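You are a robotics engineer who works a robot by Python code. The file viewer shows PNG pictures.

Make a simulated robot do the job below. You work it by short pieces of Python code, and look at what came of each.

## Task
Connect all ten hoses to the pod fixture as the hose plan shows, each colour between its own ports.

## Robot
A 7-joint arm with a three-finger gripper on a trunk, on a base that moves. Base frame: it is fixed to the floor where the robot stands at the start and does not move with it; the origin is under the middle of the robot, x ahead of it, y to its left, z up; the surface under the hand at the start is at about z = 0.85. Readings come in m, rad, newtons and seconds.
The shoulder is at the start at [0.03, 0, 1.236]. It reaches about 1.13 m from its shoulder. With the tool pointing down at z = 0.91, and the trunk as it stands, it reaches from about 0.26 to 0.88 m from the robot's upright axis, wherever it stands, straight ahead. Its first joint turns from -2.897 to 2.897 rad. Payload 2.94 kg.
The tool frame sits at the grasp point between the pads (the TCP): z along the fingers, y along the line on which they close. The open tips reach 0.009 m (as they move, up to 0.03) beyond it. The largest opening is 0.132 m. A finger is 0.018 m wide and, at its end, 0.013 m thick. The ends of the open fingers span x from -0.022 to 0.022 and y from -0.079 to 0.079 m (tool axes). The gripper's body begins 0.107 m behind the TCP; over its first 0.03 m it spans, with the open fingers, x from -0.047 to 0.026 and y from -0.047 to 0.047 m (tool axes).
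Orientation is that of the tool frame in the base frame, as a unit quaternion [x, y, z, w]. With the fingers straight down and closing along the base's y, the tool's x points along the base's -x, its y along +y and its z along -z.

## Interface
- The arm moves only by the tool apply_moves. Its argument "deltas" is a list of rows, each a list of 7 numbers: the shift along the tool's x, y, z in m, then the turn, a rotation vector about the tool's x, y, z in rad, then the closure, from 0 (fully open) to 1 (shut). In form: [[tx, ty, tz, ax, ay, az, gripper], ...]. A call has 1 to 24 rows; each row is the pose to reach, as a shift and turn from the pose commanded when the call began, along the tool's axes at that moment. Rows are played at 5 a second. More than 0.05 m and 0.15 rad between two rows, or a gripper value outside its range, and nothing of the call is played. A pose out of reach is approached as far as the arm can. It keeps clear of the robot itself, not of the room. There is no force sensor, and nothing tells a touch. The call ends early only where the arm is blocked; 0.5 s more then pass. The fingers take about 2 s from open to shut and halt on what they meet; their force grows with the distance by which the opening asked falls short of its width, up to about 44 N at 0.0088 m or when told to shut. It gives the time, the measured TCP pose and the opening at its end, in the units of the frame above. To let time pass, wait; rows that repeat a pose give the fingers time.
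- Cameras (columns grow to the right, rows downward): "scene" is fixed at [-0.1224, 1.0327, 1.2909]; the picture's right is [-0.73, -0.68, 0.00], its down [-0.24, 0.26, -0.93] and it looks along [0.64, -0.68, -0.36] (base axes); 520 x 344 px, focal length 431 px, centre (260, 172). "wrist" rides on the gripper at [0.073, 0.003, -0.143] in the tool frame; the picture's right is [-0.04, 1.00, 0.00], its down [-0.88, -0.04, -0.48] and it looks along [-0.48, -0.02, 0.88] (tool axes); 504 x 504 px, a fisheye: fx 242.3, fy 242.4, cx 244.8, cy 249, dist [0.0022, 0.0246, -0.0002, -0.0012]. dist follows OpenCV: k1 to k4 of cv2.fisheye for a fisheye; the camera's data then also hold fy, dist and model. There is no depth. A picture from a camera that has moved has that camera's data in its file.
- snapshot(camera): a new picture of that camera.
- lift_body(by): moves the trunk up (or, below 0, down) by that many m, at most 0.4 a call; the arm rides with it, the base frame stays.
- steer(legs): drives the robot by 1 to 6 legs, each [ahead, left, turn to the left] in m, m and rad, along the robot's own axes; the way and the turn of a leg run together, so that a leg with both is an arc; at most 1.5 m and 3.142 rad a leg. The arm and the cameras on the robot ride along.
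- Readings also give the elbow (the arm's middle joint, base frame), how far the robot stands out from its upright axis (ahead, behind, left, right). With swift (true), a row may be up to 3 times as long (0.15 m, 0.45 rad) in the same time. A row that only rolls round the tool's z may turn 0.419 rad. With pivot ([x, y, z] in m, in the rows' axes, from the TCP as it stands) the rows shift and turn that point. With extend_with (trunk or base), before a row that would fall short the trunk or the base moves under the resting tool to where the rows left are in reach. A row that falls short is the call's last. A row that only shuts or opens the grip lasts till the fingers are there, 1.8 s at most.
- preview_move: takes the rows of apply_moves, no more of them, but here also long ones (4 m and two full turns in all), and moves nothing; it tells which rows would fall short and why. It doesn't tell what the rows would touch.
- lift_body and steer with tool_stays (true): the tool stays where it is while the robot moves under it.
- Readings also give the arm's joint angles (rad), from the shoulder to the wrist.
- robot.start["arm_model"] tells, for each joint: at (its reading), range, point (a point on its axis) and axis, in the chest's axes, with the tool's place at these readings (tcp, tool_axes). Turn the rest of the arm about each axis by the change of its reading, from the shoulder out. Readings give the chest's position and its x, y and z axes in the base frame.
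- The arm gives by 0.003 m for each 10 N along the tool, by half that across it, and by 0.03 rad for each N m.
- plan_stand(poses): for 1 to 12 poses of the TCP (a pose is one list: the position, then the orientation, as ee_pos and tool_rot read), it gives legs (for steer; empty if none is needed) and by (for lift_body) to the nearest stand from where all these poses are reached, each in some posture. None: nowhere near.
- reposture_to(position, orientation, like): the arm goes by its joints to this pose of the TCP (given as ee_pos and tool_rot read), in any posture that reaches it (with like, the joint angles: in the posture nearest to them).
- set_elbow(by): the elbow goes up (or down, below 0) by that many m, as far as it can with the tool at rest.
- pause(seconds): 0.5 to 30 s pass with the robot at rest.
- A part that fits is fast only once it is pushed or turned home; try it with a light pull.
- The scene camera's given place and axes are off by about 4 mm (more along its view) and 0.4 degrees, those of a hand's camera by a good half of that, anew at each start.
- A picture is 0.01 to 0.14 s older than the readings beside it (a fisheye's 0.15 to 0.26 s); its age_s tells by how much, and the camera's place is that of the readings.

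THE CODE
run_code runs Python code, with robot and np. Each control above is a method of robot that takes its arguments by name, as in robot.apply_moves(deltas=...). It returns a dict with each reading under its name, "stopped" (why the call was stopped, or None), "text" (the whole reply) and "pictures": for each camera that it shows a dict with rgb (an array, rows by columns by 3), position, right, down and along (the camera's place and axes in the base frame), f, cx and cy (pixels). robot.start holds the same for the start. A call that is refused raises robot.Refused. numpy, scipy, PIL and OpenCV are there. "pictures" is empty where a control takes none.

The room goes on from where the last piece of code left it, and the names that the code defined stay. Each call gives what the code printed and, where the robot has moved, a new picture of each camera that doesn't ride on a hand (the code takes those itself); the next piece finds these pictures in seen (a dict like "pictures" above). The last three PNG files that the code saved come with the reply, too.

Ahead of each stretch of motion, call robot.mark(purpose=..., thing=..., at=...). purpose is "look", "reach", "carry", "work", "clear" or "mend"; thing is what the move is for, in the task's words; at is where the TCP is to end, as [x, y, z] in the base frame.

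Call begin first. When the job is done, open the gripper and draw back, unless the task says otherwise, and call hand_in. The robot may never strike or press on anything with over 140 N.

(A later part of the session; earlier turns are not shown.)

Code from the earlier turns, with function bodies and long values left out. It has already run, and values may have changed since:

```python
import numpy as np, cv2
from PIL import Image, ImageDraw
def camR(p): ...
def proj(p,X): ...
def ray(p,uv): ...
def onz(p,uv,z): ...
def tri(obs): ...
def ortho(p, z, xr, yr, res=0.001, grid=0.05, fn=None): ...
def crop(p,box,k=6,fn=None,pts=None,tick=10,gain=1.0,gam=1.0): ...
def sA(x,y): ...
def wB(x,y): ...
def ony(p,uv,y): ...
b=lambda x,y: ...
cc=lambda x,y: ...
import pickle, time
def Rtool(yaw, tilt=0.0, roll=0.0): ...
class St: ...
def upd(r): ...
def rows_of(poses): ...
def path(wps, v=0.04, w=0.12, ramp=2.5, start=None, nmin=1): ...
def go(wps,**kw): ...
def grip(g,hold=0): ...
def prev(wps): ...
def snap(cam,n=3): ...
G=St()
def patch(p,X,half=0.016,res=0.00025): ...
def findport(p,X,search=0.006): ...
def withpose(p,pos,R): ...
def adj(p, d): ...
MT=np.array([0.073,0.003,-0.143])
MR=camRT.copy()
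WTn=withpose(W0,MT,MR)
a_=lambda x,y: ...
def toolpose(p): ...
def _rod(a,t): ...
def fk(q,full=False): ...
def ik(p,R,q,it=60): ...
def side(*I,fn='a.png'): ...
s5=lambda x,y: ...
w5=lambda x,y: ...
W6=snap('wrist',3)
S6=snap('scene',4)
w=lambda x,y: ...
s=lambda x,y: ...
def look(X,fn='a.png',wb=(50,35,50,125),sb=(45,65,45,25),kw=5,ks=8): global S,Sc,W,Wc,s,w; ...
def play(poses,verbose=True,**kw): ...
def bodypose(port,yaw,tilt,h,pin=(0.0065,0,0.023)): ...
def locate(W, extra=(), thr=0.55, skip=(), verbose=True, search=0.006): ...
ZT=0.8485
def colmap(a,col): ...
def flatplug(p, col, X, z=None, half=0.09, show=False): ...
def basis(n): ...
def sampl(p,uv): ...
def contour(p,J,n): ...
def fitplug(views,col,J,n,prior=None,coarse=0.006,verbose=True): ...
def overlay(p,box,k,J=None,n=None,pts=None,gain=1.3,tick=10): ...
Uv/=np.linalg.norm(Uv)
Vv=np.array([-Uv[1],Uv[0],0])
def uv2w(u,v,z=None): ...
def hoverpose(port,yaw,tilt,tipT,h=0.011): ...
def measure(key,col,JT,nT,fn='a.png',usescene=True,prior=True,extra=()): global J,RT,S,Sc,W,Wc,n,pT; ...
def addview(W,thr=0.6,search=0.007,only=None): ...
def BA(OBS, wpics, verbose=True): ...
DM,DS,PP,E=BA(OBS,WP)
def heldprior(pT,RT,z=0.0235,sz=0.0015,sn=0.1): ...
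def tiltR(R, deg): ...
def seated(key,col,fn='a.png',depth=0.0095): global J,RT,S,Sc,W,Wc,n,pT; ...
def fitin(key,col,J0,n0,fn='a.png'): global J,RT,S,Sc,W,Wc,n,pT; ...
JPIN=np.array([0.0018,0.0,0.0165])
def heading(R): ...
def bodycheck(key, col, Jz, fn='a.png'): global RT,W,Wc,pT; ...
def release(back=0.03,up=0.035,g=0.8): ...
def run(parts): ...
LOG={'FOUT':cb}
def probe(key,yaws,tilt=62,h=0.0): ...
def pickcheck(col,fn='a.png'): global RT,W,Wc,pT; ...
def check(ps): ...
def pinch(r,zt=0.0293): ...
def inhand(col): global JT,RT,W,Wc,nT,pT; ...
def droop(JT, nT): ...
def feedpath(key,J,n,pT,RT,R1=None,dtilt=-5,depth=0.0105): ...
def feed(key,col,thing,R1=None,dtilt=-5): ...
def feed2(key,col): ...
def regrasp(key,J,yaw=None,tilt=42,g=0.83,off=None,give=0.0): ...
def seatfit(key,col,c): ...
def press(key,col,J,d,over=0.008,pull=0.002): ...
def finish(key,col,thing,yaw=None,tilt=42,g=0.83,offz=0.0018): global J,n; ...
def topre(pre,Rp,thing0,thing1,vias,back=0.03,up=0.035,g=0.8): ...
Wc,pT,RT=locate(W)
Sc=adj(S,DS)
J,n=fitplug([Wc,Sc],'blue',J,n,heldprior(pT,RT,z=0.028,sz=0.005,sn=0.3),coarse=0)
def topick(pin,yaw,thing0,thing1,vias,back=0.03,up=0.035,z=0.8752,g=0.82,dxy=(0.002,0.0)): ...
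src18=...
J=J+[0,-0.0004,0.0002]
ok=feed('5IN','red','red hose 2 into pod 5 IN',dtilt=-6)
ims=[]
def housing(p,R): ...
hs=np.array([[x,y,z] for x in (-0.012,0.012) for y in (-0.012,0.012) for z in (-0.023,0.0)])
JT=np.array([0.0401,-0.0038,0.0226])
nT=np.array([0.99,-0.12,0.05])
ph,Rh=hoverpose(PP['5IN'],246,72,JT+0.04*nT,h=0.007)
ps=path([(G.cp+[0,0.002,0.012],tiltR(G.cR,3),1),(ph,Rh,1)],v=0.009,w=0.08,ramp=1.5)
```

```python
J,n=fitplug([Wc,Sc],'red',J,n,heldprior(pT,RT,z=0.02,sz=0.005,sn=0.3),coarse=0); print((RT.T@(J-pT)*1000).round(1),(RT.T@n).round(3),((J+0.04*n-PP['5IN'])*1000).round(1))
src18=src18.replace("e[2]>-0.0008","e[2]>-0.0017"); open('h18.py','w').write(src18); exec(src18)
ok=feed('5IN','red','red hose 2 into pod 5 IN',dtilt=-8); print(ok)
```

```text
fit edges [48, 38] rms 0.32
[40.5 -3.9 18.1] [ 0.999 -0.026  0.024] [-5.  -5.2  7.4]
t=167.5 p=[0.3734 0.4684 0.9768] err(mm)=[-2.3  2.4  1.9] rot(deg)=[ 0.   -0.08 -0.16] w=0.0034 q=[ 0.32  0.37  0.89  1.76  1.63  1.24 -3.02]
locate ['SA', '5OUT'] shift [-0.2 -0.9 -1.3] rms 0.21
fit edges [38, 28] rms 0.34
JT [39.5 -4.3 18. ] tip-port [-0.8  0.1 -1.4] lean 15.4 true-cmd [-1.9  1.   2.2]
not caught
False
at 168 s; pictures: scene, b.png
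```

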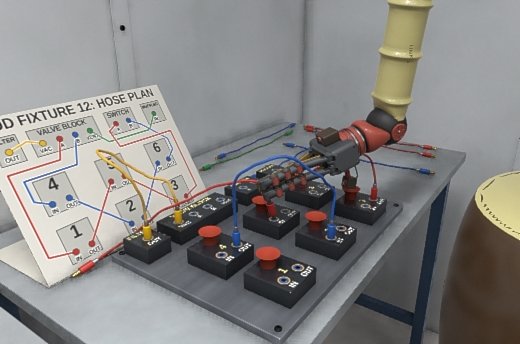

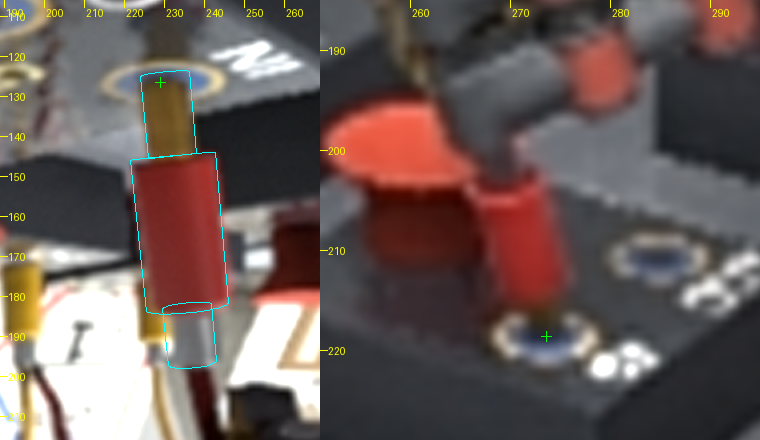

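```python
src18=src18.replace("e[2]>-0.0017","-e[2]+0.0003-0.004*np.hypot(n[0],n[1])<0.0002"); open('h18.py','w').write(src18); exec(src18)
ok=feed2('5IN','red'); print(ok)
if ok:
    Image.open('a.png').save('b.png'); finish('5IN','red','red hose 2 plug in pod 5 IN',yaw=246,offz=0.0015)
```

```text
t=168.7 p=[0.3724 0.4595 0.9718] err(mm)=[-1.   2.1  1.5] rot(deg)=[ 0.26 -0.24 -0.23] w=0.0034 q=[ 0.31  0.32  0.87  1.8   1.61  1.12 -2.97]
locate ['SA', '1IN', '1OUT', '5OUT'] shift [-0.5  0.3  0.8] rms 0.18
fit edges [31, 25] rms 0.25
JT [36.3 -3.4 24. ] tip-port [-0.7  0.1 -5. ] lean 6.0 true-cmd [-1.2  1.2  4.3]
True
t=171.6 p=[0.3728 0.4503 0.9446] err(mm)=[-2.   1.7  1.1] rot(deg)=[ 0.14 -0.22 -0.1 ] w=0.0226 q=[ 0.18  0.24  0.78  1.86  1.52  0.71 -2.75]
locate ['VB', 'VENT', 'SA', 'SB', '1IN', '1OUT', '5OUT', '2OUT'] shift [0.5 0.5 0.1] rms 0.17
fit edges [30] rms 0.37
depth 6.6 JT [ 1.9  0.9 18.1] true-cmd [-0.9  2.4  1.4]
t=174.2 p=[0.3735 0.4489 0.9355] err(mm)=[-0.9  1.5  8.2] rot(deg)=[ 0.88 -0.09  0.08] w=0.0133 q=[ 0.19  0.26  0.79  1.83  1.52  0.73 -2.76]
t=174.9 p=[0.3737 0.4494 0.9357] err(mm)=[-0.7  2.  -2.8] rot(deg)=[0.18 0.32 0.09] w=0.0133 q=[ 0.18  0.25  0.79  1.84  1.51  0.71 -2.75]
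travel 5.8, give on push 9.2, rise on pull -0.53, give on pull -2.5, depth 13.8
at 175 s; pictures: scene, b.png, a.png
```

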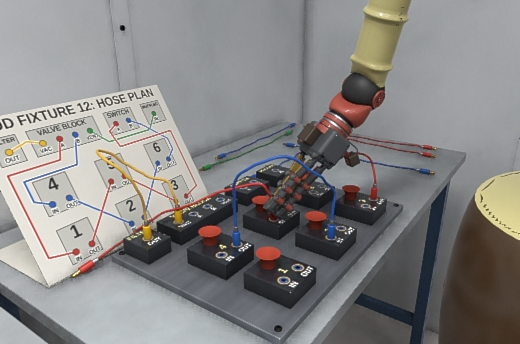

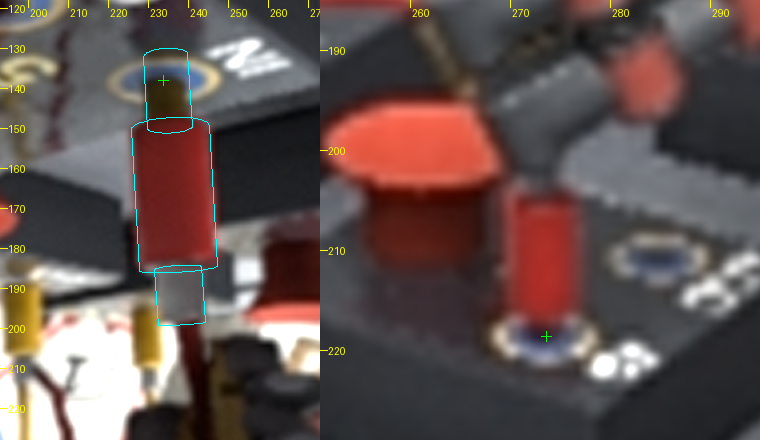

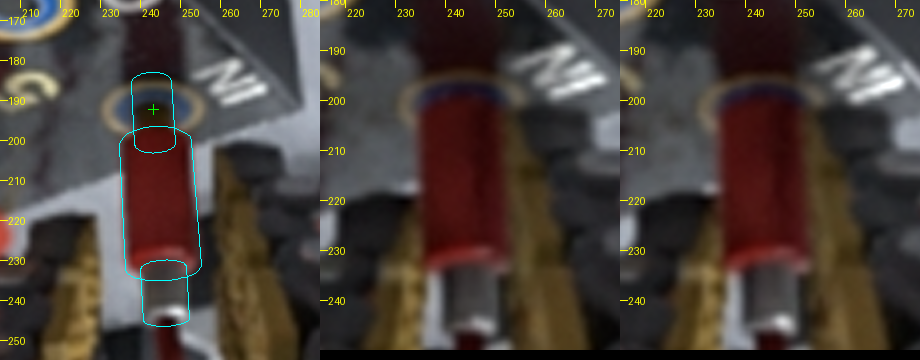

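```python
def seatview(key,c,k=9,depth=0.014):
    Wc=c[0]; port=PP[key]; u=proj(Wc,port); box=(int(u[0])-17,int(u[1])-12,int(u[0])+18,int(u[1])+52)
    I=overlay(Wc,box,k,port+[0,0,0.04-depth],np.array([0,0,-1.0]),gain=2.2,tick=0); D=ImageDraw.Draw(I); an=np.linspace(0,2*np.pi,50)
    for r_ in (0.0105,):
        q=proj(Wc,port+np.c_[r_*np.cos(an),r_*np.sin(an),0*an]); D.line([((a-box[0])*k,(b-box[1])*k) for a,b in q],fill=(0,255,0))
    D.text((3,3),key); return I
side(*[seatview(k,LOG[k]) for k in ('FOUT','2IN','4OUT','5IN')])
# radial colour profile of a free port in the same picture
Wc=LOG['5IN'][0]; im,Q=patch(Wc,findport(Wc,PP['5OUT'])[1],0.013,0.00025); rr=np.hypot(*(Q[...,:2]-Q[52,52,:2]).transpose(2,0,1))
lat=np.abs((Q[...,:2]-Q[52,52,:2])@(-LOG['5IN'][2][:2,2]/np.linalg.norm(LOG['5IN'][2][:2,2])))<0.001
print([(round(r_*1000,1),im[(abs(rr-r_)<0.0003)&lat].mean(0).round().tolist()) for r_ in np.arange(0.002,0.0125,0.0005)])
```

```text
[(np.float64(2.0), [50.0, 52.0, 53.0]), (np.float64(2.5), [50.0, 52.0, 53.0]), (np.float64(3.0), [51.0, 53.0, 55.0]), (np.float64(3.5), [54.0, 57.0, 61.0]), (np.float64(4.0), [60.0, 65.0, 72.0]), (np.float64(4.5), [64.0, 71.0, 84.0]), (np.float64(5.0), [60.0, 71.0, 91.0]), (np.float64(5.5), [49.0, 64.0, 89.0]), (np.float64(6.0), [37.0, 54.0, 83.0]), (np.float64(6.5), [30.0, 47.0, 75.0]), (np.float64(7.0), [35.0, 47.0, 67.0]), (np.float64(7.5), [49.0, 54.0, 62.0]), (np.float64(8.0), [68.0, 65.0, 58.0]), (np.float64(8.5), [83.0, 73.0, 54.0]), (np.float64(9.0), [87.0, 73.0, 48.0]), (np.float64(9.5), [79.0, 65.0, 41.0]), (np.float64(10.0), [63.0, 51.0, 32.0]), (np.float64(10.5), [42.0, 33.0, 21.0]), (np.float64(11.0), [27.0, 21.0, 15.0]), (np.float64(11.5), [21.0, 16.0, 15.0]), (np.float64(12.0), [20.0, 16.0, 17.0])]
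at 175 s; pictures: a.png
```

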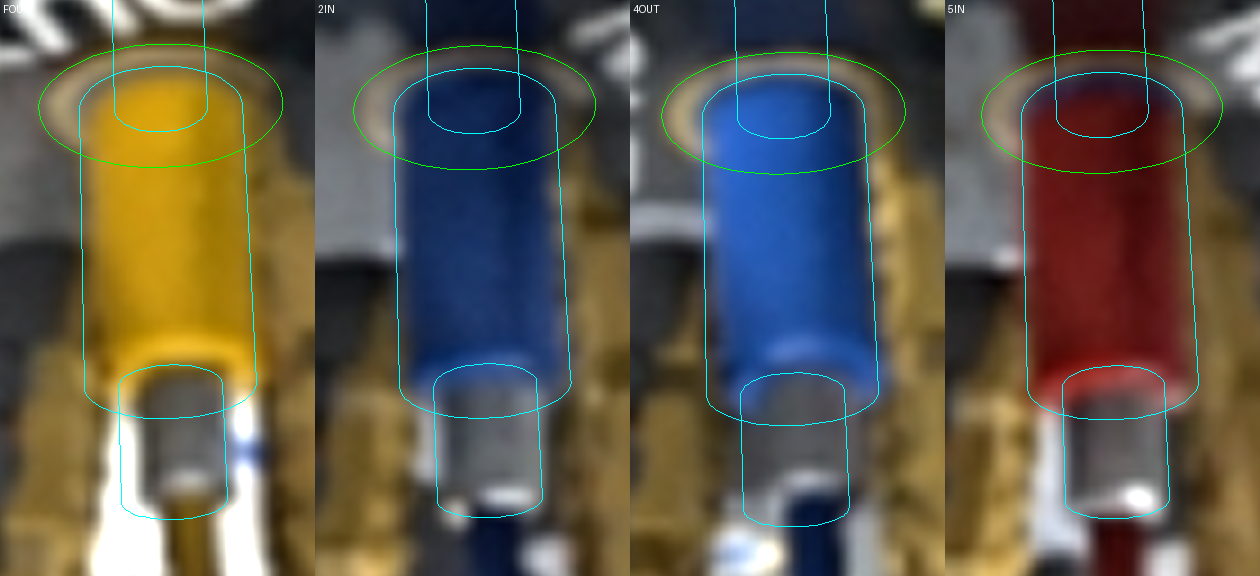

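```python
robot.mark(purpose='work',thing='red hose 2 plug in pod 5 IN',at=list(G.cp+[0,0,-0.002]))
R=G.cR; c=G.cp+[0,0,-0.0025]
play([(c,R,0.865)]*3)
Wa=snap('wrist',2); ca=locate(Wa,skip=('5IN',)); print((ca[1]-G.cp)*1000, ca[2].T@(PP['5IN']+[0,0,0.026]-ca[1])*1000)
d=(PP['5IN']+[0,0,0.027]-(ca[1]+ca[2]@JPIN))*[1,1,0]; print(d*1000); c=c+d
play([(c,R,1.0)]*3+[(c+[0,0,-0.003],R,1.0),(c+[0,0,-0.006],R,1.0),(c+[0,0,-0.008],R,1.0)])
Wb=snap('wrist',2); cb=locate(Wb,skip=('5IN',)); print((cb[1]-G.cp)*1000,(cb[1]-ca[1])*1000)
side(seatview('5IN',LOG['5IN']),seatview('5IN',ca),seatview('5IN',cb))
```

```text
t=176.2 p=[0.3737 0.4484 0.936 ] err(mm)=[-0.7  1.   0. ] rot(deg)=[-0.36 -0.11 -0.11] w=0.0173 q=[ 0.18  0.24  0.8   1.85  1.52  0.7  -2.76]
locate ['VB', 'VENT', 'SA', 'SB', '1IN', '1OUT', '5OUT', '2OUT'] shift [0.1 0.6 0.4] rms 0.17
[-0.63769093  1.95744559  2.25924719] [ 2.78201225  0.42210825 18.28158758]
[-0.19296086  0.5781594  -0.        ]
t=178.5 p=[0.3722 0.449  0.9347] err(mm)=[-2.   1.   6.7] rot(deg)=[ 0.51 -0.2   0.09] w=0.0137 q=[ 0.19  0.26  0.8   1.83  1.51  0.72 -2.76]
locate ['VENT', 'SA', 'SB', '1IN', '1OUT', '5OUT', '2OUT'] shift [-0.9 -0.4  1.3] rms 0.15
[-1.15801969  0.28948337  8.67181168] [-0.71328962 -1.08980282 -1.58743552]
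at 179 s; pictures: scene, a.png
```

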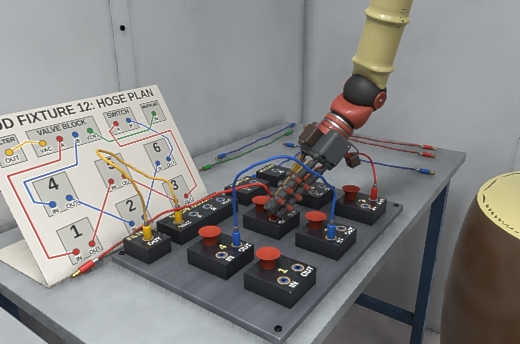

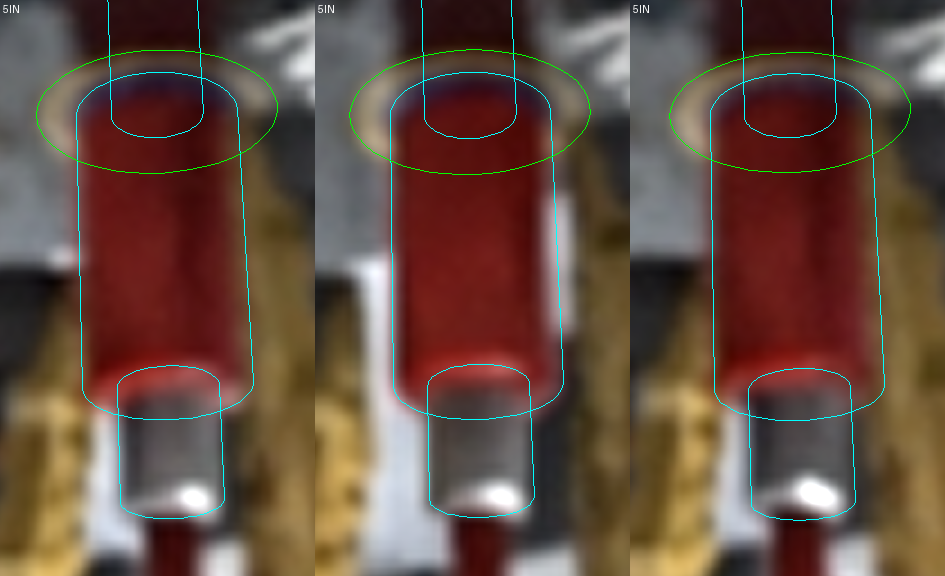

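```python
c=G.cp+[0,0,0.0085]; play([(G.cp+[0,0,0.005],R,1.0),(c,R,1.0),(c,R,1.0)])
Wd=snap('wrist',2); cd=locate(Wd,skip=('5IN',)); print('rise',(cd[1]-cb[1])[2]*1000,'give',(cd[1]-G.cp)[2]*1000-2.2); LOG['5IN']=cd
S=snap('scene',4); Sc=adj(S,DS); Wc=cd[0]
X=onz(Sc,(85,268),ZT+0.008); u=proj(Wc,X); print(X,u)
side(crop(Sc,(60,195,200,295),6,gain=1.1),crop(Wc,(u[0]-60,u[1]-40,u[0]+50,u[1]+70),5,gain=1.2,pts=[u]))
```

```text
t=179.3 p=[0.373  0.4484 0.9359] err(mm)=[-1.2  0.4 -0.6] rot(deg)=[-0.18  0.21  0.1 ] w=0.0137 q=[ 0.18  0.24  0.8   1.84  1.51  0.71 -2.75]
locate ['VA', 'VENT', 'SA', 'SB', '1IN', '1OUT', '5OUT', '2OUT'] shift [-0.1 -1.3 -0.7] rms 0.26
rise 0.04699877776792594 give -1.9811895465681388
[0.5478861 0.7697648 0.8565   ] [235.80151788 270.51288258]
at 179 s; pictures: scene, a.png
```

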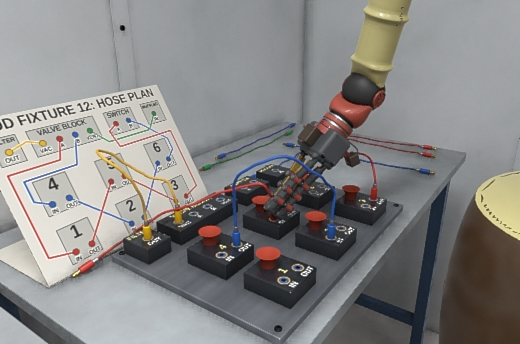

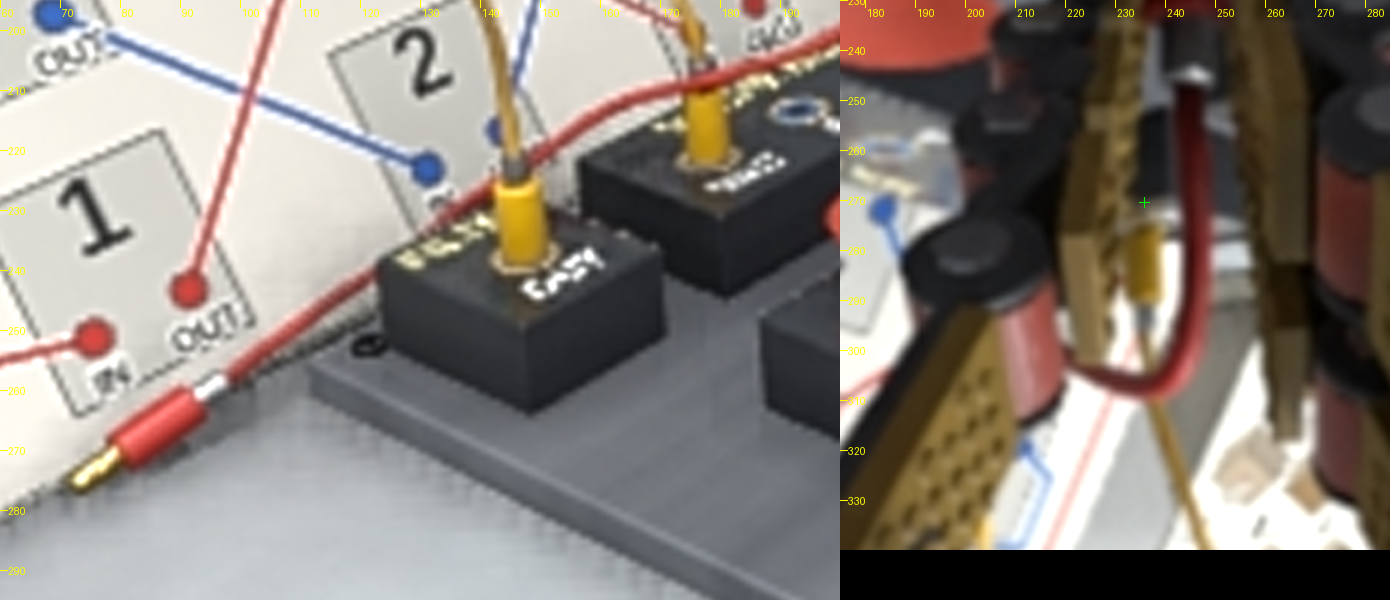

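```python
A0=PP['5IN'][:2]; B0=np.array([0.492,0.605]); dd=(B0-A0)/np.linalg.norm(B0-A0); nn=np.array([-dd[1],dd[0],0])
for uv in [(240,183),(220,190),(200,200),(178,208)]:
    d=ray(Sc,uv); t=((np.r_[A0,0]-Sc['position'])@nn)/(d@nn); print((Sc['position']+t*d).round(3))
pre=np.array([0.445,0.54,1.055])
a,w1=release(0.03,0.035,g=0.82)
p1=path([w1,(w1[0]+[0.015,0.0,0.075],Rtool(243,28),0.78)],start=a[-1],v=0.04,ramp=1.5)
p2=path([(pre,Rtool(235,0),0.72)],start=p1[-1],v=0.04,ramp=1.5)
if check(a+p1+p2): run([(('clear','red hose 2'),a+p1),(('mend','red hose 2, threaded through the yellow loop'),p2)])
W=snap('wrist',3); Wc,pT,RT=locate(W); S=snap('scene',4); Sc=adj(S,DS)
side(crop(W,(110,60,400,370),2.6,gain=1.2,tick=20),crop(S,(130,130,300,260),6,gain=1.1))
```

```text
[0.417 0.509 0.976]
[0.441 0.539 0.965]
[0.464 0.57  0.947]
[0.49  0.603 0.934]
t=181.4 p=[0.3767 0.4222 1.0455] err(mm)=[-0.3  1.6  1. ] rot(deg)=[-0.23 -0.08 -0.19] w=0.0286 q=[ 0.12  0.11  0.46  2.04  0.97  0.56 -2.06]
t=183.7 p=[0.4463 0.5435 1.0567] err(mm)=[0.7 2.4 0.2] rot(deg)=[-0.2  -0.36 -0.08] w=0.0363 q=[-0.32  0.45  0.15  1.76 -0.01  0.77 -0.64]
locate ['VB', 'VENT', 'SA', 'SB', 'MIN', '1IN', '1OUT', '5OUT', '2OUT', '6IN', '6OUT'] shift [-0.6  0.9  1.1] rms 0.18
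at 184 s; pictures: scene, a.png
```

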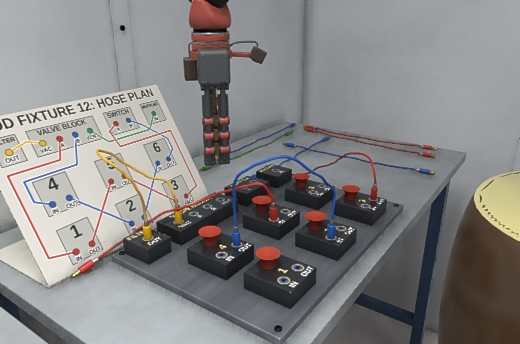

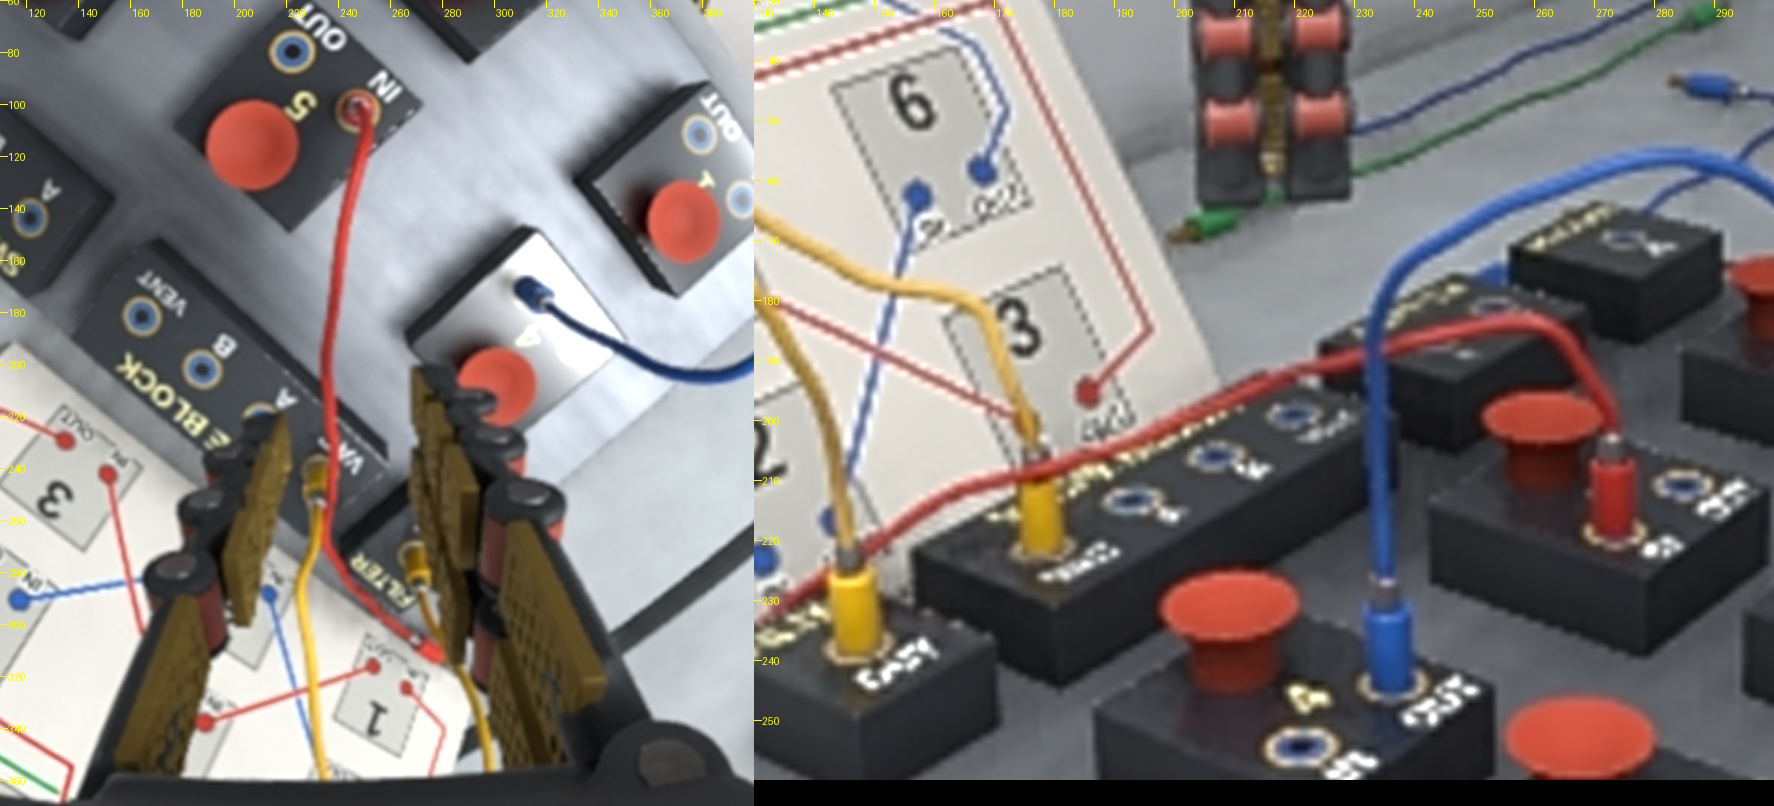

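```python
src22 = r'''
def curve3d(pa,la,pb,lb):
    # points of polyline la (picture pa) lifted by polyline lb (picture pb)
    lb=np.array(lb,float); t=np.linspace(0,len(lb)-1,600); B=np.c_[np.interp(t,np.arange(len(lb)),lb[:,0]),np.interp(t,np.arange(len(lb)),lb[:,1])]; rb=ray(pb,B); out=[]
    for uv in la:
        d=ray(pa,np.array(uv,float)); N=np.cross(d,pb['position']-pa['position']); N/=np.linalg.norm(N); e=rb@N
        for i in np.where(e[:-1]*e[1:]<=0)[0]: out.append((uv,tri([(pa,uv),(pb,B[i])])[0]))
    return out
'''
open('h22.py','w').write(src22); exec(src22)
lw=[(110+x/2.6,60+y/2.6) for x,y in [(368,125),(357,190),(340,260),(329,340),(329,400),(332,480),(329,545),(352,592),(420,643)]]
ls=[(130+(x-754)/6,130+y/6) for x,y in [(1610,420),(1575,350),(1525,323),(1450,333),(1370,355),(1260,382),(1130,445),(1040,470),(950,493),(870,545),(760,610)]]
C=curve3d(Wc,lw,Sc,ls); prevp=PP['5IN']+[0,0,0.026]; s_=0
for uv,X in C: s_+=np.linalg.norm(X-prevp); prevp=X; print(np.round(uv),X.round(4),'s=%.3f'%s_,'u,v',round((X-PP['3OUT'])@Uv*1000),round((X-PP['3OUT'])@Vv*1000))
print(PP['VAC'],PP['FOUT'],PP['VA'],(pT-G.cp)*1000)
```

```text
[252. 108.] [0.3814 0.4694 0.9579] s=0.039 u,v -213 132
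[247. 133.] [0.3998 0.4866 0.9717] s=0.068 u,v -228 153
[241. 160.] [0.4209 0.5037 0.9656] s=0.095 u,v -242 176
[237. 191.] [0.445  0.5273 0.9566] s=0.130 u,v -262 203
[237. 214.] [0.4633 0.5499 0.9478] s=0.161 u,v -282 224
[238. 245.] [0.4921 0.5875 0.9305] s=0.211 u,v -315 258
[237. 270.] [0.5228 0.6227 0.9172] s=0.260 u,v -346 293
[245. 288.] [0.5433 0.6697 0.8938] s=0.316 u,v -390 320
[0.50673562 0.59330714 0.89521162] [0.49669179 0.66957014 0.89520743] [0.51222763 0.55160612 0.89521391] [0.22360818 2.60779875 1.99896546]
at 184 s; pictures: none, as the robot has not moved
```

```python
off=pT-G.cp; PIN=np.array([0,0,0.021]); X=np.array([0.458,0.543,0.9505]); Rp=Rtool(231,-6)
pk=X-Rp@PIN-off
robot.mark(purpose='mend',thing='red hose 2, threaded through the yellow loop',at=list(pk))
play(path([(pk+[0,0,0.025],Rp,0.78),(pk,Rp,0.82)],v=0.03,ramp=1.5)+[(pk,Rp,1.0)])
J5=PP['5IN']+[0,0,0.026]
def around(dirdeg,hz_,up,tilt):
    a=np.radians(dirdeg); R=Rtool(dirdeg+180,tilt); return (J5+[hz_*np.cos(a),hz_*np.sin(a),up]-R@PIN-off,R,1.0)
if G.w>0.002:
    ps=path([around(47,0.105,0.075,12),around(45,0.06,0.118,42),around(40,0.0,0.136,72)],v=0.025,w=0.11)
    if check(ps):
        robot.mark(purpose='mend',thing='red hose 2, threaded through the yellow loop',at=list(ps[-1][0])); play(ps)
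W=snap('wrist',2); Wc,pT,RT=locate(W); S=snap('scene',3); Sc=adj(S,DS)
side(crop(W,(110,10,400,330),2.4,gain=1.2,tick=20),crop(S,(110,110,310,260),5,gain=1.1))
```

```text
t=187.0 p=[0.4592 0.5443 0.971 ] err(mm)=[-0.6  1.1  0.1] rot(deg)=[-0.14  0.15 -0.23] w=0.0032 q=[-0.34  0.63  0.19  1.64 -0.08  0.77 -0.49]
t=190.8 p=[0.3611 0.4457 1.0643] err(mm)=[-0.9  2.5  1.1] rot(deg)=[ 0.02 -0.   -0.25] w=0.0032 q=[ 0.28 -0.44  1.4   1.85  2.05  1.09 -2.84]
locate ['VB', 'VENT', 'SA', 'SB', '4IN', '5OUT'] shift [-1.6 -1.6 -1.3] rms 0.15
at 191 s; pictures: scene, a.png
```

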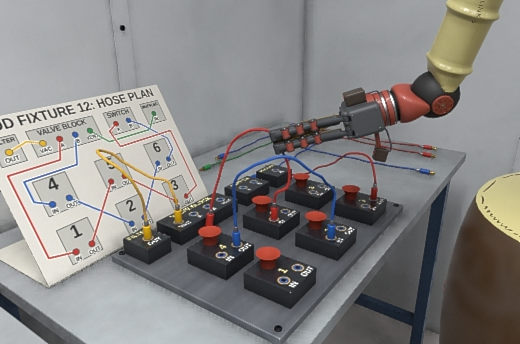

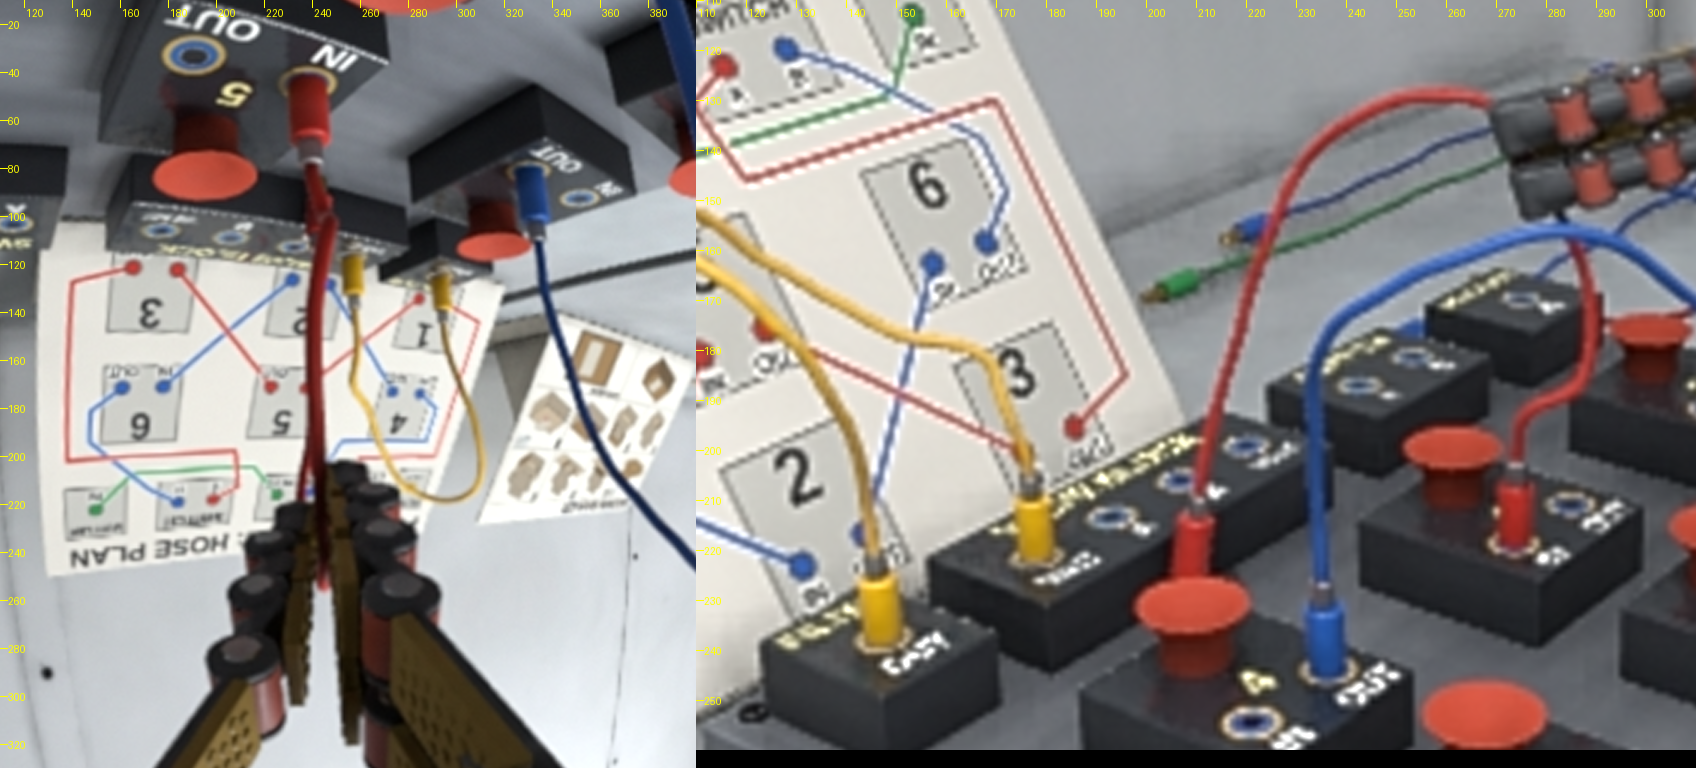

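```python
ps=path([around(38,0.03,0.137,52)],v=0.02,w=0.1,ramp=1.5); p,R,_=ps[-1]
ps+=[(p,R,0.8)]*3+path([(p-0.045*R[:,2],R,0.8)],start=(p,R,0.8),v=0.025,ramp=1.5)
robot.mark(purpose='mend',thing='red hose 2, threaded through the yellow loop',at=list(ps[-1][0]))
if check(ps): play(ps)
r=robot.snapshot(camera='scene'); time.sleep(1.5)
W=snap('wrist',2); Wc,pT,RT=locate(W); S=snap('scene',3); Sc=adj(S,DS)
side(crop(W,(110,10,400,330),2.4,gain=1.2,tick=20),crop(S,(110,110,310,260),5,gain=1.1))
```

```text
t=194.3 p=[0.3584 0.4433 1.0997] err(mm)=[-1.6  0.8  1.4] rot(deg)=[-0.13  0.07 -0.27] w=0.0262 q=[ 0.16 -0.47  1.03  2.03  1.81  0.63 -2.44]
locate ['VA', 'VB', 'VENT', 'SA', 'SB', 'MIN', '4IN', '1IN', '1OUT', '5OUT', '6IN'] shift [-1.6 -0.   0.8] rms 0.15
at 195 s; pictures: scene, a.png
```

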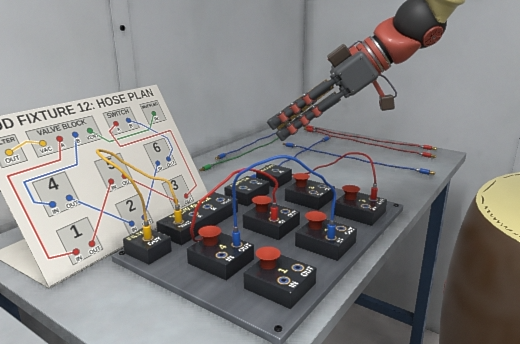

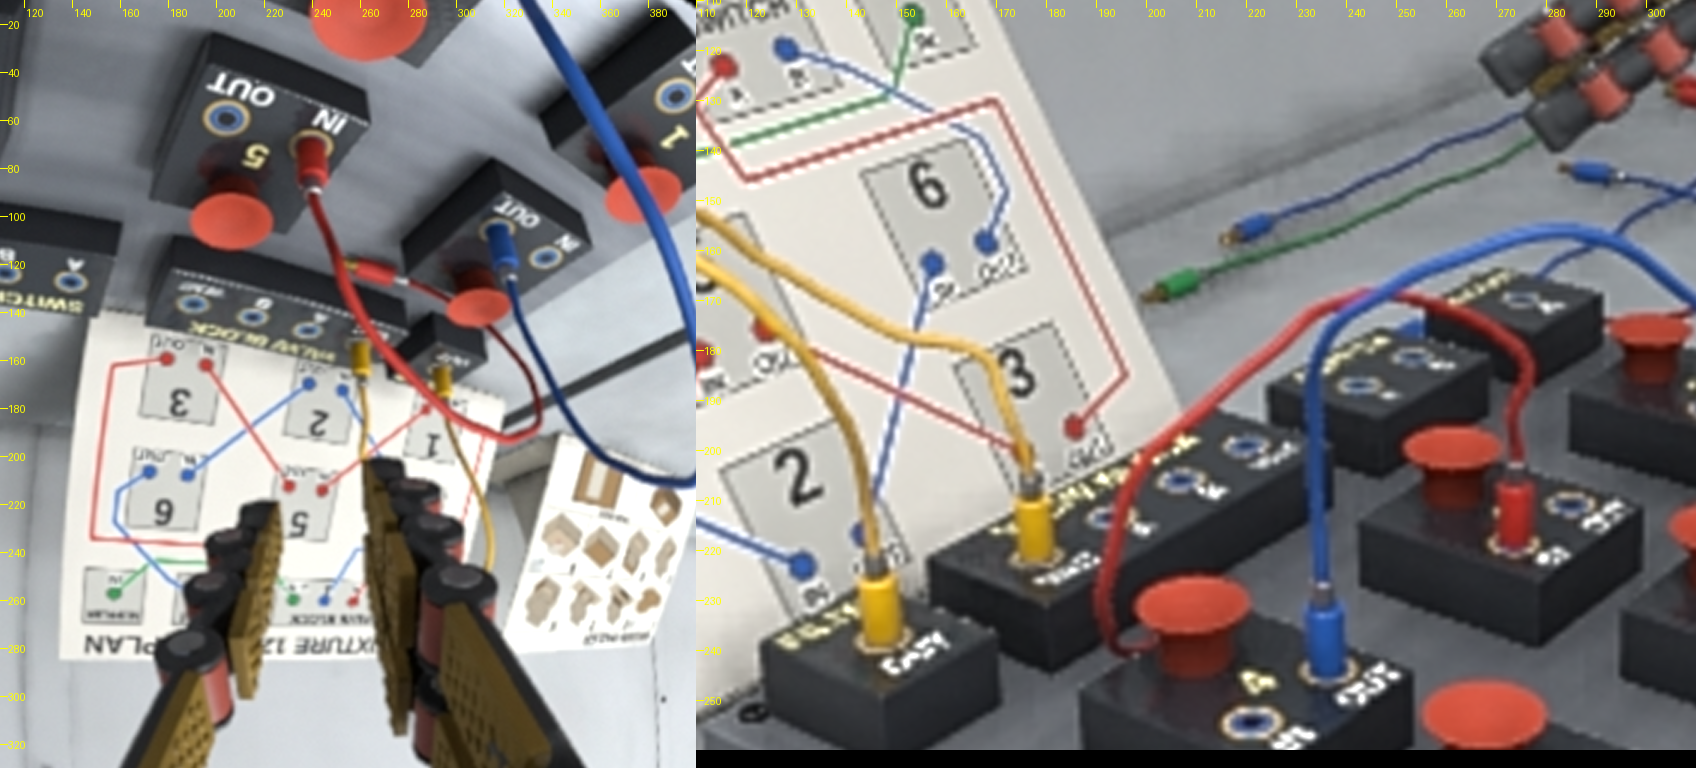

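```python
ZP=0.8648
def toUV(X): d=np.asarray(X)-PP['3OUT']; return np.round([d@Uv*1000,d@Vv*1000,(X[2]-ZP)*1000],1)
Uv=(PP['MIN']-PP['FOUT'])*[1,1,0]; Uv/=np.linalg.norm(Uv); Vv=np.array([-Uv[1],Uv[0],0])
W=snap('wrist',6); Wc,pT,RT=locate(W)
X=onz(Wc,(266,123.5),ZP+0.009); print(toUV(X))
J,n=fitplug([Wc],'red',X-0.013*Uv,Uv,lambda J,n:np.array([((J+0.04*n)[2]-ZP-0.004)/0.001,n[2]/0.4]),coarse=0.005); print(toUV(J),toUV(J+0.04*n),n)
def orthoUV(p,z,ur,vr,res=0.0004):
    us=np.arange(ur[0],ur[1],res*1000); vs=np.arange(vr[1],vr[0],-res*1000)
    X=PP['3OUT']+us[None,:,None]*Uv/1000+vs[:,None,None]*Vv/1000; X[...,2]=z
    I=Image.fromarray(np.clip(sampl(p,proj(p,X))*1.5,0,255).astype(np.uint8)); D=ImageDraw.Draw(I,'RGBA')
    for u in range(-(-ur[0]//20)*20,ur[1],20): x=(u-ur[0])/res/1000; D.line([(x,0),(x,I.height)],fill=(0,255,255,50)); D.text((x+1,1),str(u),fill=(255,255,0))
    for v in range(-(-vr[0]//20)*20,vr[1],20): y=(vr[1]-v)/res/1000; D.line([(0,y),(I.width,y)],fill=(0,255,255,50)); D.text((1,y-10),str(v),fill=(255,255,0))
    return I
side(overlay(Wc,(235,95,345,205),6,J,n),orthoUV(Wc,PP['VA'][2]-0.0005,(-440,-140),(80,330)))
```

```text
locate ['VA', 'VB', 'VENT', 'SA', 'SB', 'MIN', '4IN', '1IN', '1OUT', '5OUT', '6IN'] shift [-1.6 -0.   0.8] rms 0.15
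[-299.3  216.2    9. ]
fit edges [37] rms 0.22
[-313.   222.5    5.9] [-273.   223.     3.9] [ 0.14363544 -0.98838771 -0.04958429]
at 195 s; pictures: a.png
```

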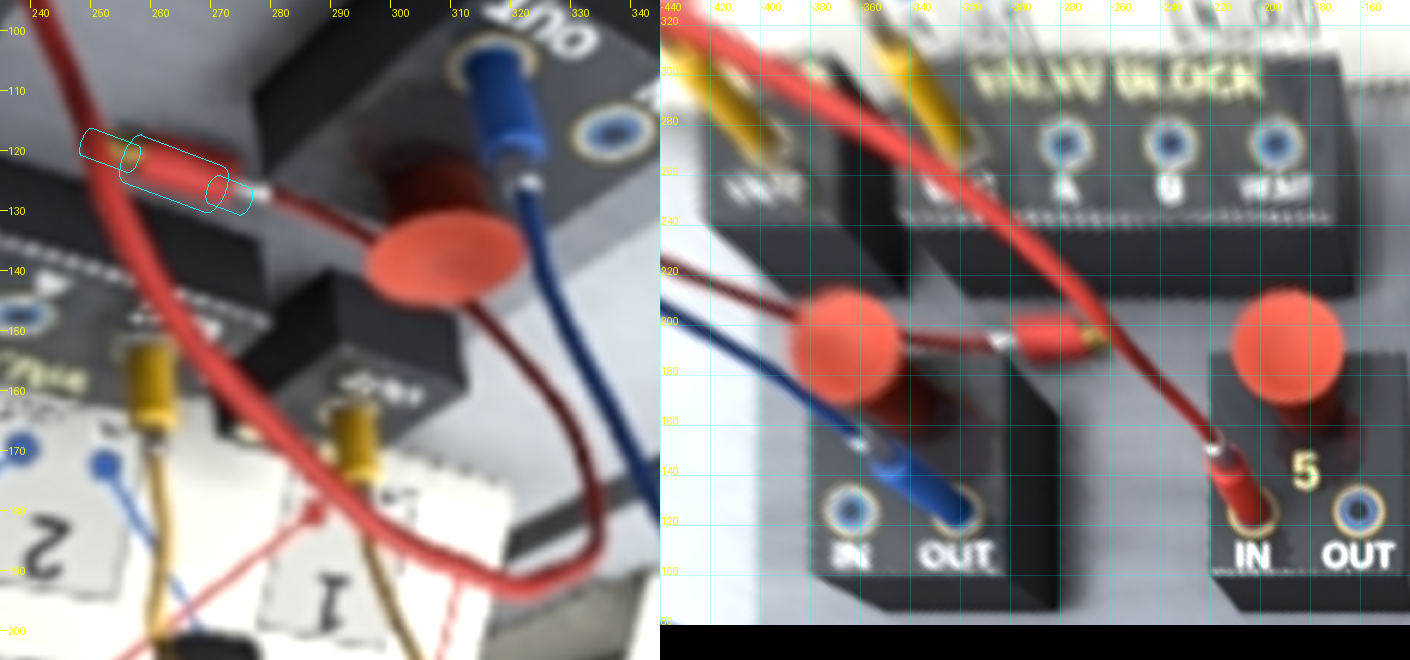

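```python
lw=[(235+x/6,95+y/6) for x,y in [(45,0),(85,120),(125,250),(200,380),(300,470),(400,540),(520,590),(590,560),(597,480),(560,400),(480,315),(365,240),(280,200)]]
ls=[(110+(x-696)/5,110+y/5) for x,y in [(1516,450),(1527,375),(1490,328),(1420,300),(1370,295),(1310,315),(1250,372),(1160,440),(1120,500),(1105,570),(1110,630),(1120,648),(1145,645)]]
for uv,X in curve3d(Wc,lw,Sc,ls): print(np.round(uv),toUV(X))
for uv in lw[-3:]: print('on plate',toUV(onz(Wc,uv,ZP+0.004)),toUV(onz(Wc,uv,ZP+0.012)))
ct=adj(WTn,DM)
def onx(p,uv,x): d=ray(p,np.array(uv,float)); return p['position']+d*(x-p['position'][0])/d[0]
k2=lambda x,y:(170+x/6,130+y/6)
print('opening 22.9: two-finger knuckle',[(onx(ct,k2(*q),0.023)*1000).round(1) for q in [(727,505),(625,497),(675,475),(783,590),(660,585)]],'single',[(onx(ct,k2(*q),0.010)*1000).round(1) for q in [(165,640),(290,625),(112,760)]])
```

```text
[242.  95.] [-204.3  123.5   72.4]
[249. 115.] [-206.9  117.3  105.2]
[256. 137.] [-217.2  124.   123.8]
[256. 137.] [-302.   252.6   11.7]
[268. 158.] [-236.3  133.2  138.4]
[268. 158.] [-309.1  232.    65.4]
[285. 173.] [-257.6  135.5  149.3]
[285. 173.] [-302.5  188.3  114.1]
[302. 185.] [-279.9  136.1  157.5]
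[302. 185.] [-298.7  155.4  145.6]
[333. 188.] [-297.3  107.8  168.1]
[333. 188.] [-344.1  144.1  143.9]
[334. 175.] [-285.6   94.5  161.6]
[334. 175.] [-379.7  165.4  106.2]
[328. 162.] [-272.8   89.1  153.4]
[328. 162.] [-380.3  172.8   79.5]
[315. 148.] [-259.9   91.3  141.1]
[315. 148.] [-368.4  184.6   51.2]
[296. 135.] [-243.8   97.5  129.2]
[296. 135.] [-345.   199.9   26.1]
[282. 128.] [-232.6  103.1  121.9]
on plate [-425.2  233.5    4. ] [-415.6  225.2   12. ]
on plate [-366.7  221.8    4. ] [-358.8  213.8   12. ]
on plate [-333.3  219.1    4. ] [-326.5  211.3   12. ]
opening 22.9: two-finger knuckle [array([23. , 30.2, -3.8]), array([23. , 19.8, -0.4]), array([23. , 26.1,  6.2]), array([ 23. ,  31.4, -26.1]), array([ 23. ,  20.3, -24.1])] single [array([ 10. , -30.7,  -3.5]), array([ 10. , -17. ,  -1.2]), array([ 10. , -31.3, -29.5])]
at 195 s; pictures: none, as the robot has not moved
```

```python
X=uv2w(-340,146,ZP+0.145); Rp=Rtool(100,10); pre=X-Rp@np.array([0,0,0.021+0.055])
ps=path([(np.array([0.37,0.51,1.125]),Rtool(175,25),0.75),(pre,Rp,0.72)],v=0.04,w=0.14,ramp=2)
robot.mark(purpose='mend',thing='red hose 2, free end in the lane',at=list(pre))
if check(ps): play(ps)
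W=snap('wrist',3); Wc,pT,RT=locate(W); S=snap('scene',3); Sc=adj(S,DS)
side(crop(W,(150,110,350,370),3,gain=1.2,tick=20,pts=[proj(Wc,X)]),crop(S,(160,120,310,260),5.5,gain=1.1,pts=[proj(Sc,X)]))
```

```text
preview would fall short: row 18 (row 18: joint 3, 5 at its end (1 is at the shoulder); short by 0.004 m and 0.07 rad; another posture of the arm reaches the last pose; with extend_with the robot looks for a place from which the rows are in reach)
locate ['VA', 'VB', 'VENT', 'SA', 'SB', 'MIN', '4IN', '1IN', '1OUT', '5OUT', '6IN'] shift [-1.6 -0.   0.8] rms 0.16
at 195 s; pictures: scene, a.png
```

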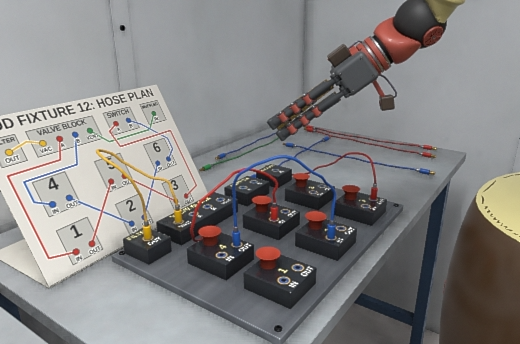

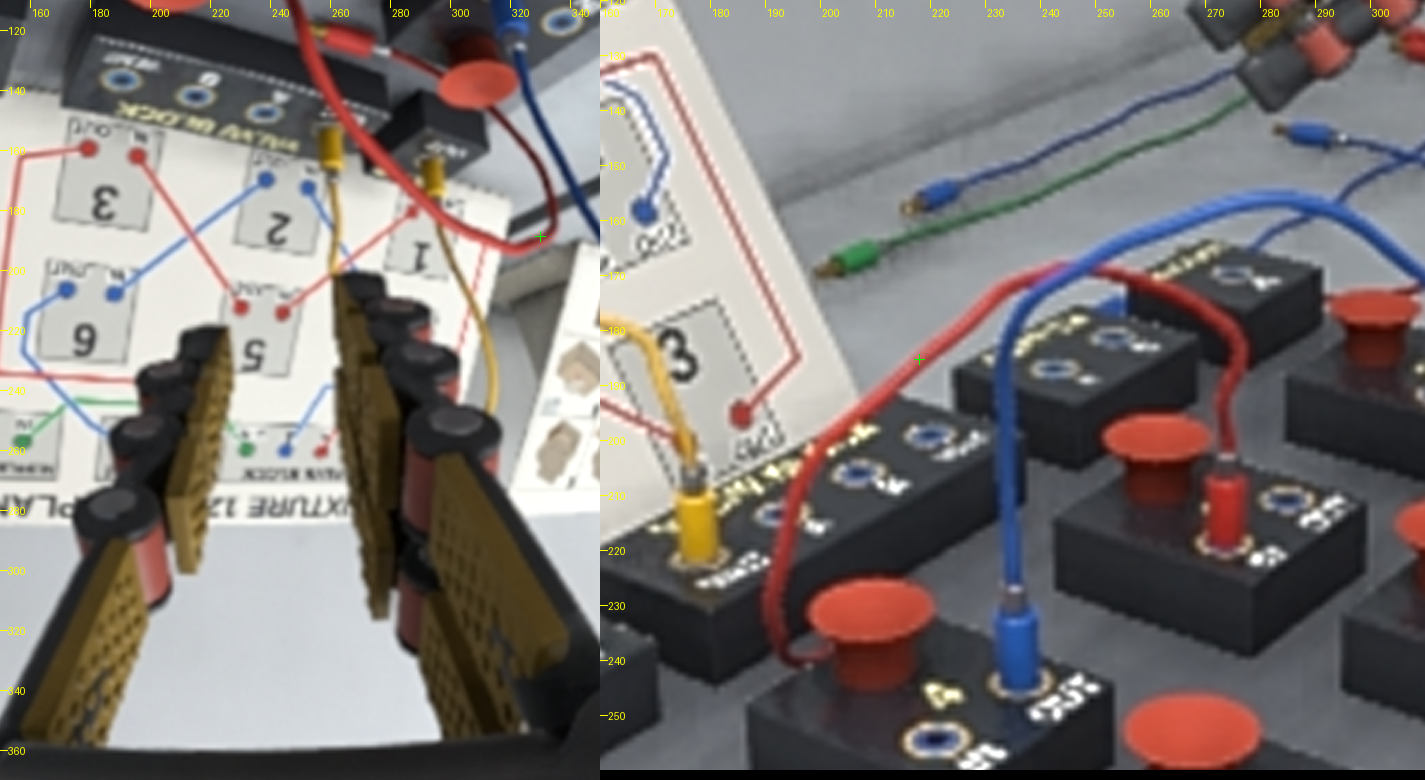

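```python
ps=path([(np.array([0.375,0.49,1.13]),Rtool(212,14),0.75),(np.array([0.38,0.56,1.12]),Rtool(165,0),0.75),(pre,Rp,0.72)],v=0.04,w=0.145,ramp=2)
robot.mark(purpose='mend',thing='red hose 2, free end in the lane',at=list(pre))
if check(ps): play(ps)
W=snap('wrist',3); Wc,pT,RT=locate(W); S=snap('scene',3); Sc=adj(S,DS)
side(crop(W,(150,110,350,370),3,gain=1.2,tick=20,pts=[proj(Wc,X)]),crop(S,(160,120,310,260),5.5,gain=1.1,pts=[proj(Sc,X)]))
```

```text
t=199.7 p=[0.3789 0.6134 1.0867] err(mm)=[0.9 2.7 0.6] rot(deg)=[-0.26  0.02 -0.24] w=0.0366 q=[-0.56  0.45  0.02  1.88 -0.22  0.87  2.1 ]
locate ['VA', 'VB', '4IN', '1IN', '1OUT', '2OUT', '6IN'] shift [1.7 0.6 0.3] rms 0.06
at 200 s; pictures: scene, a.png
```

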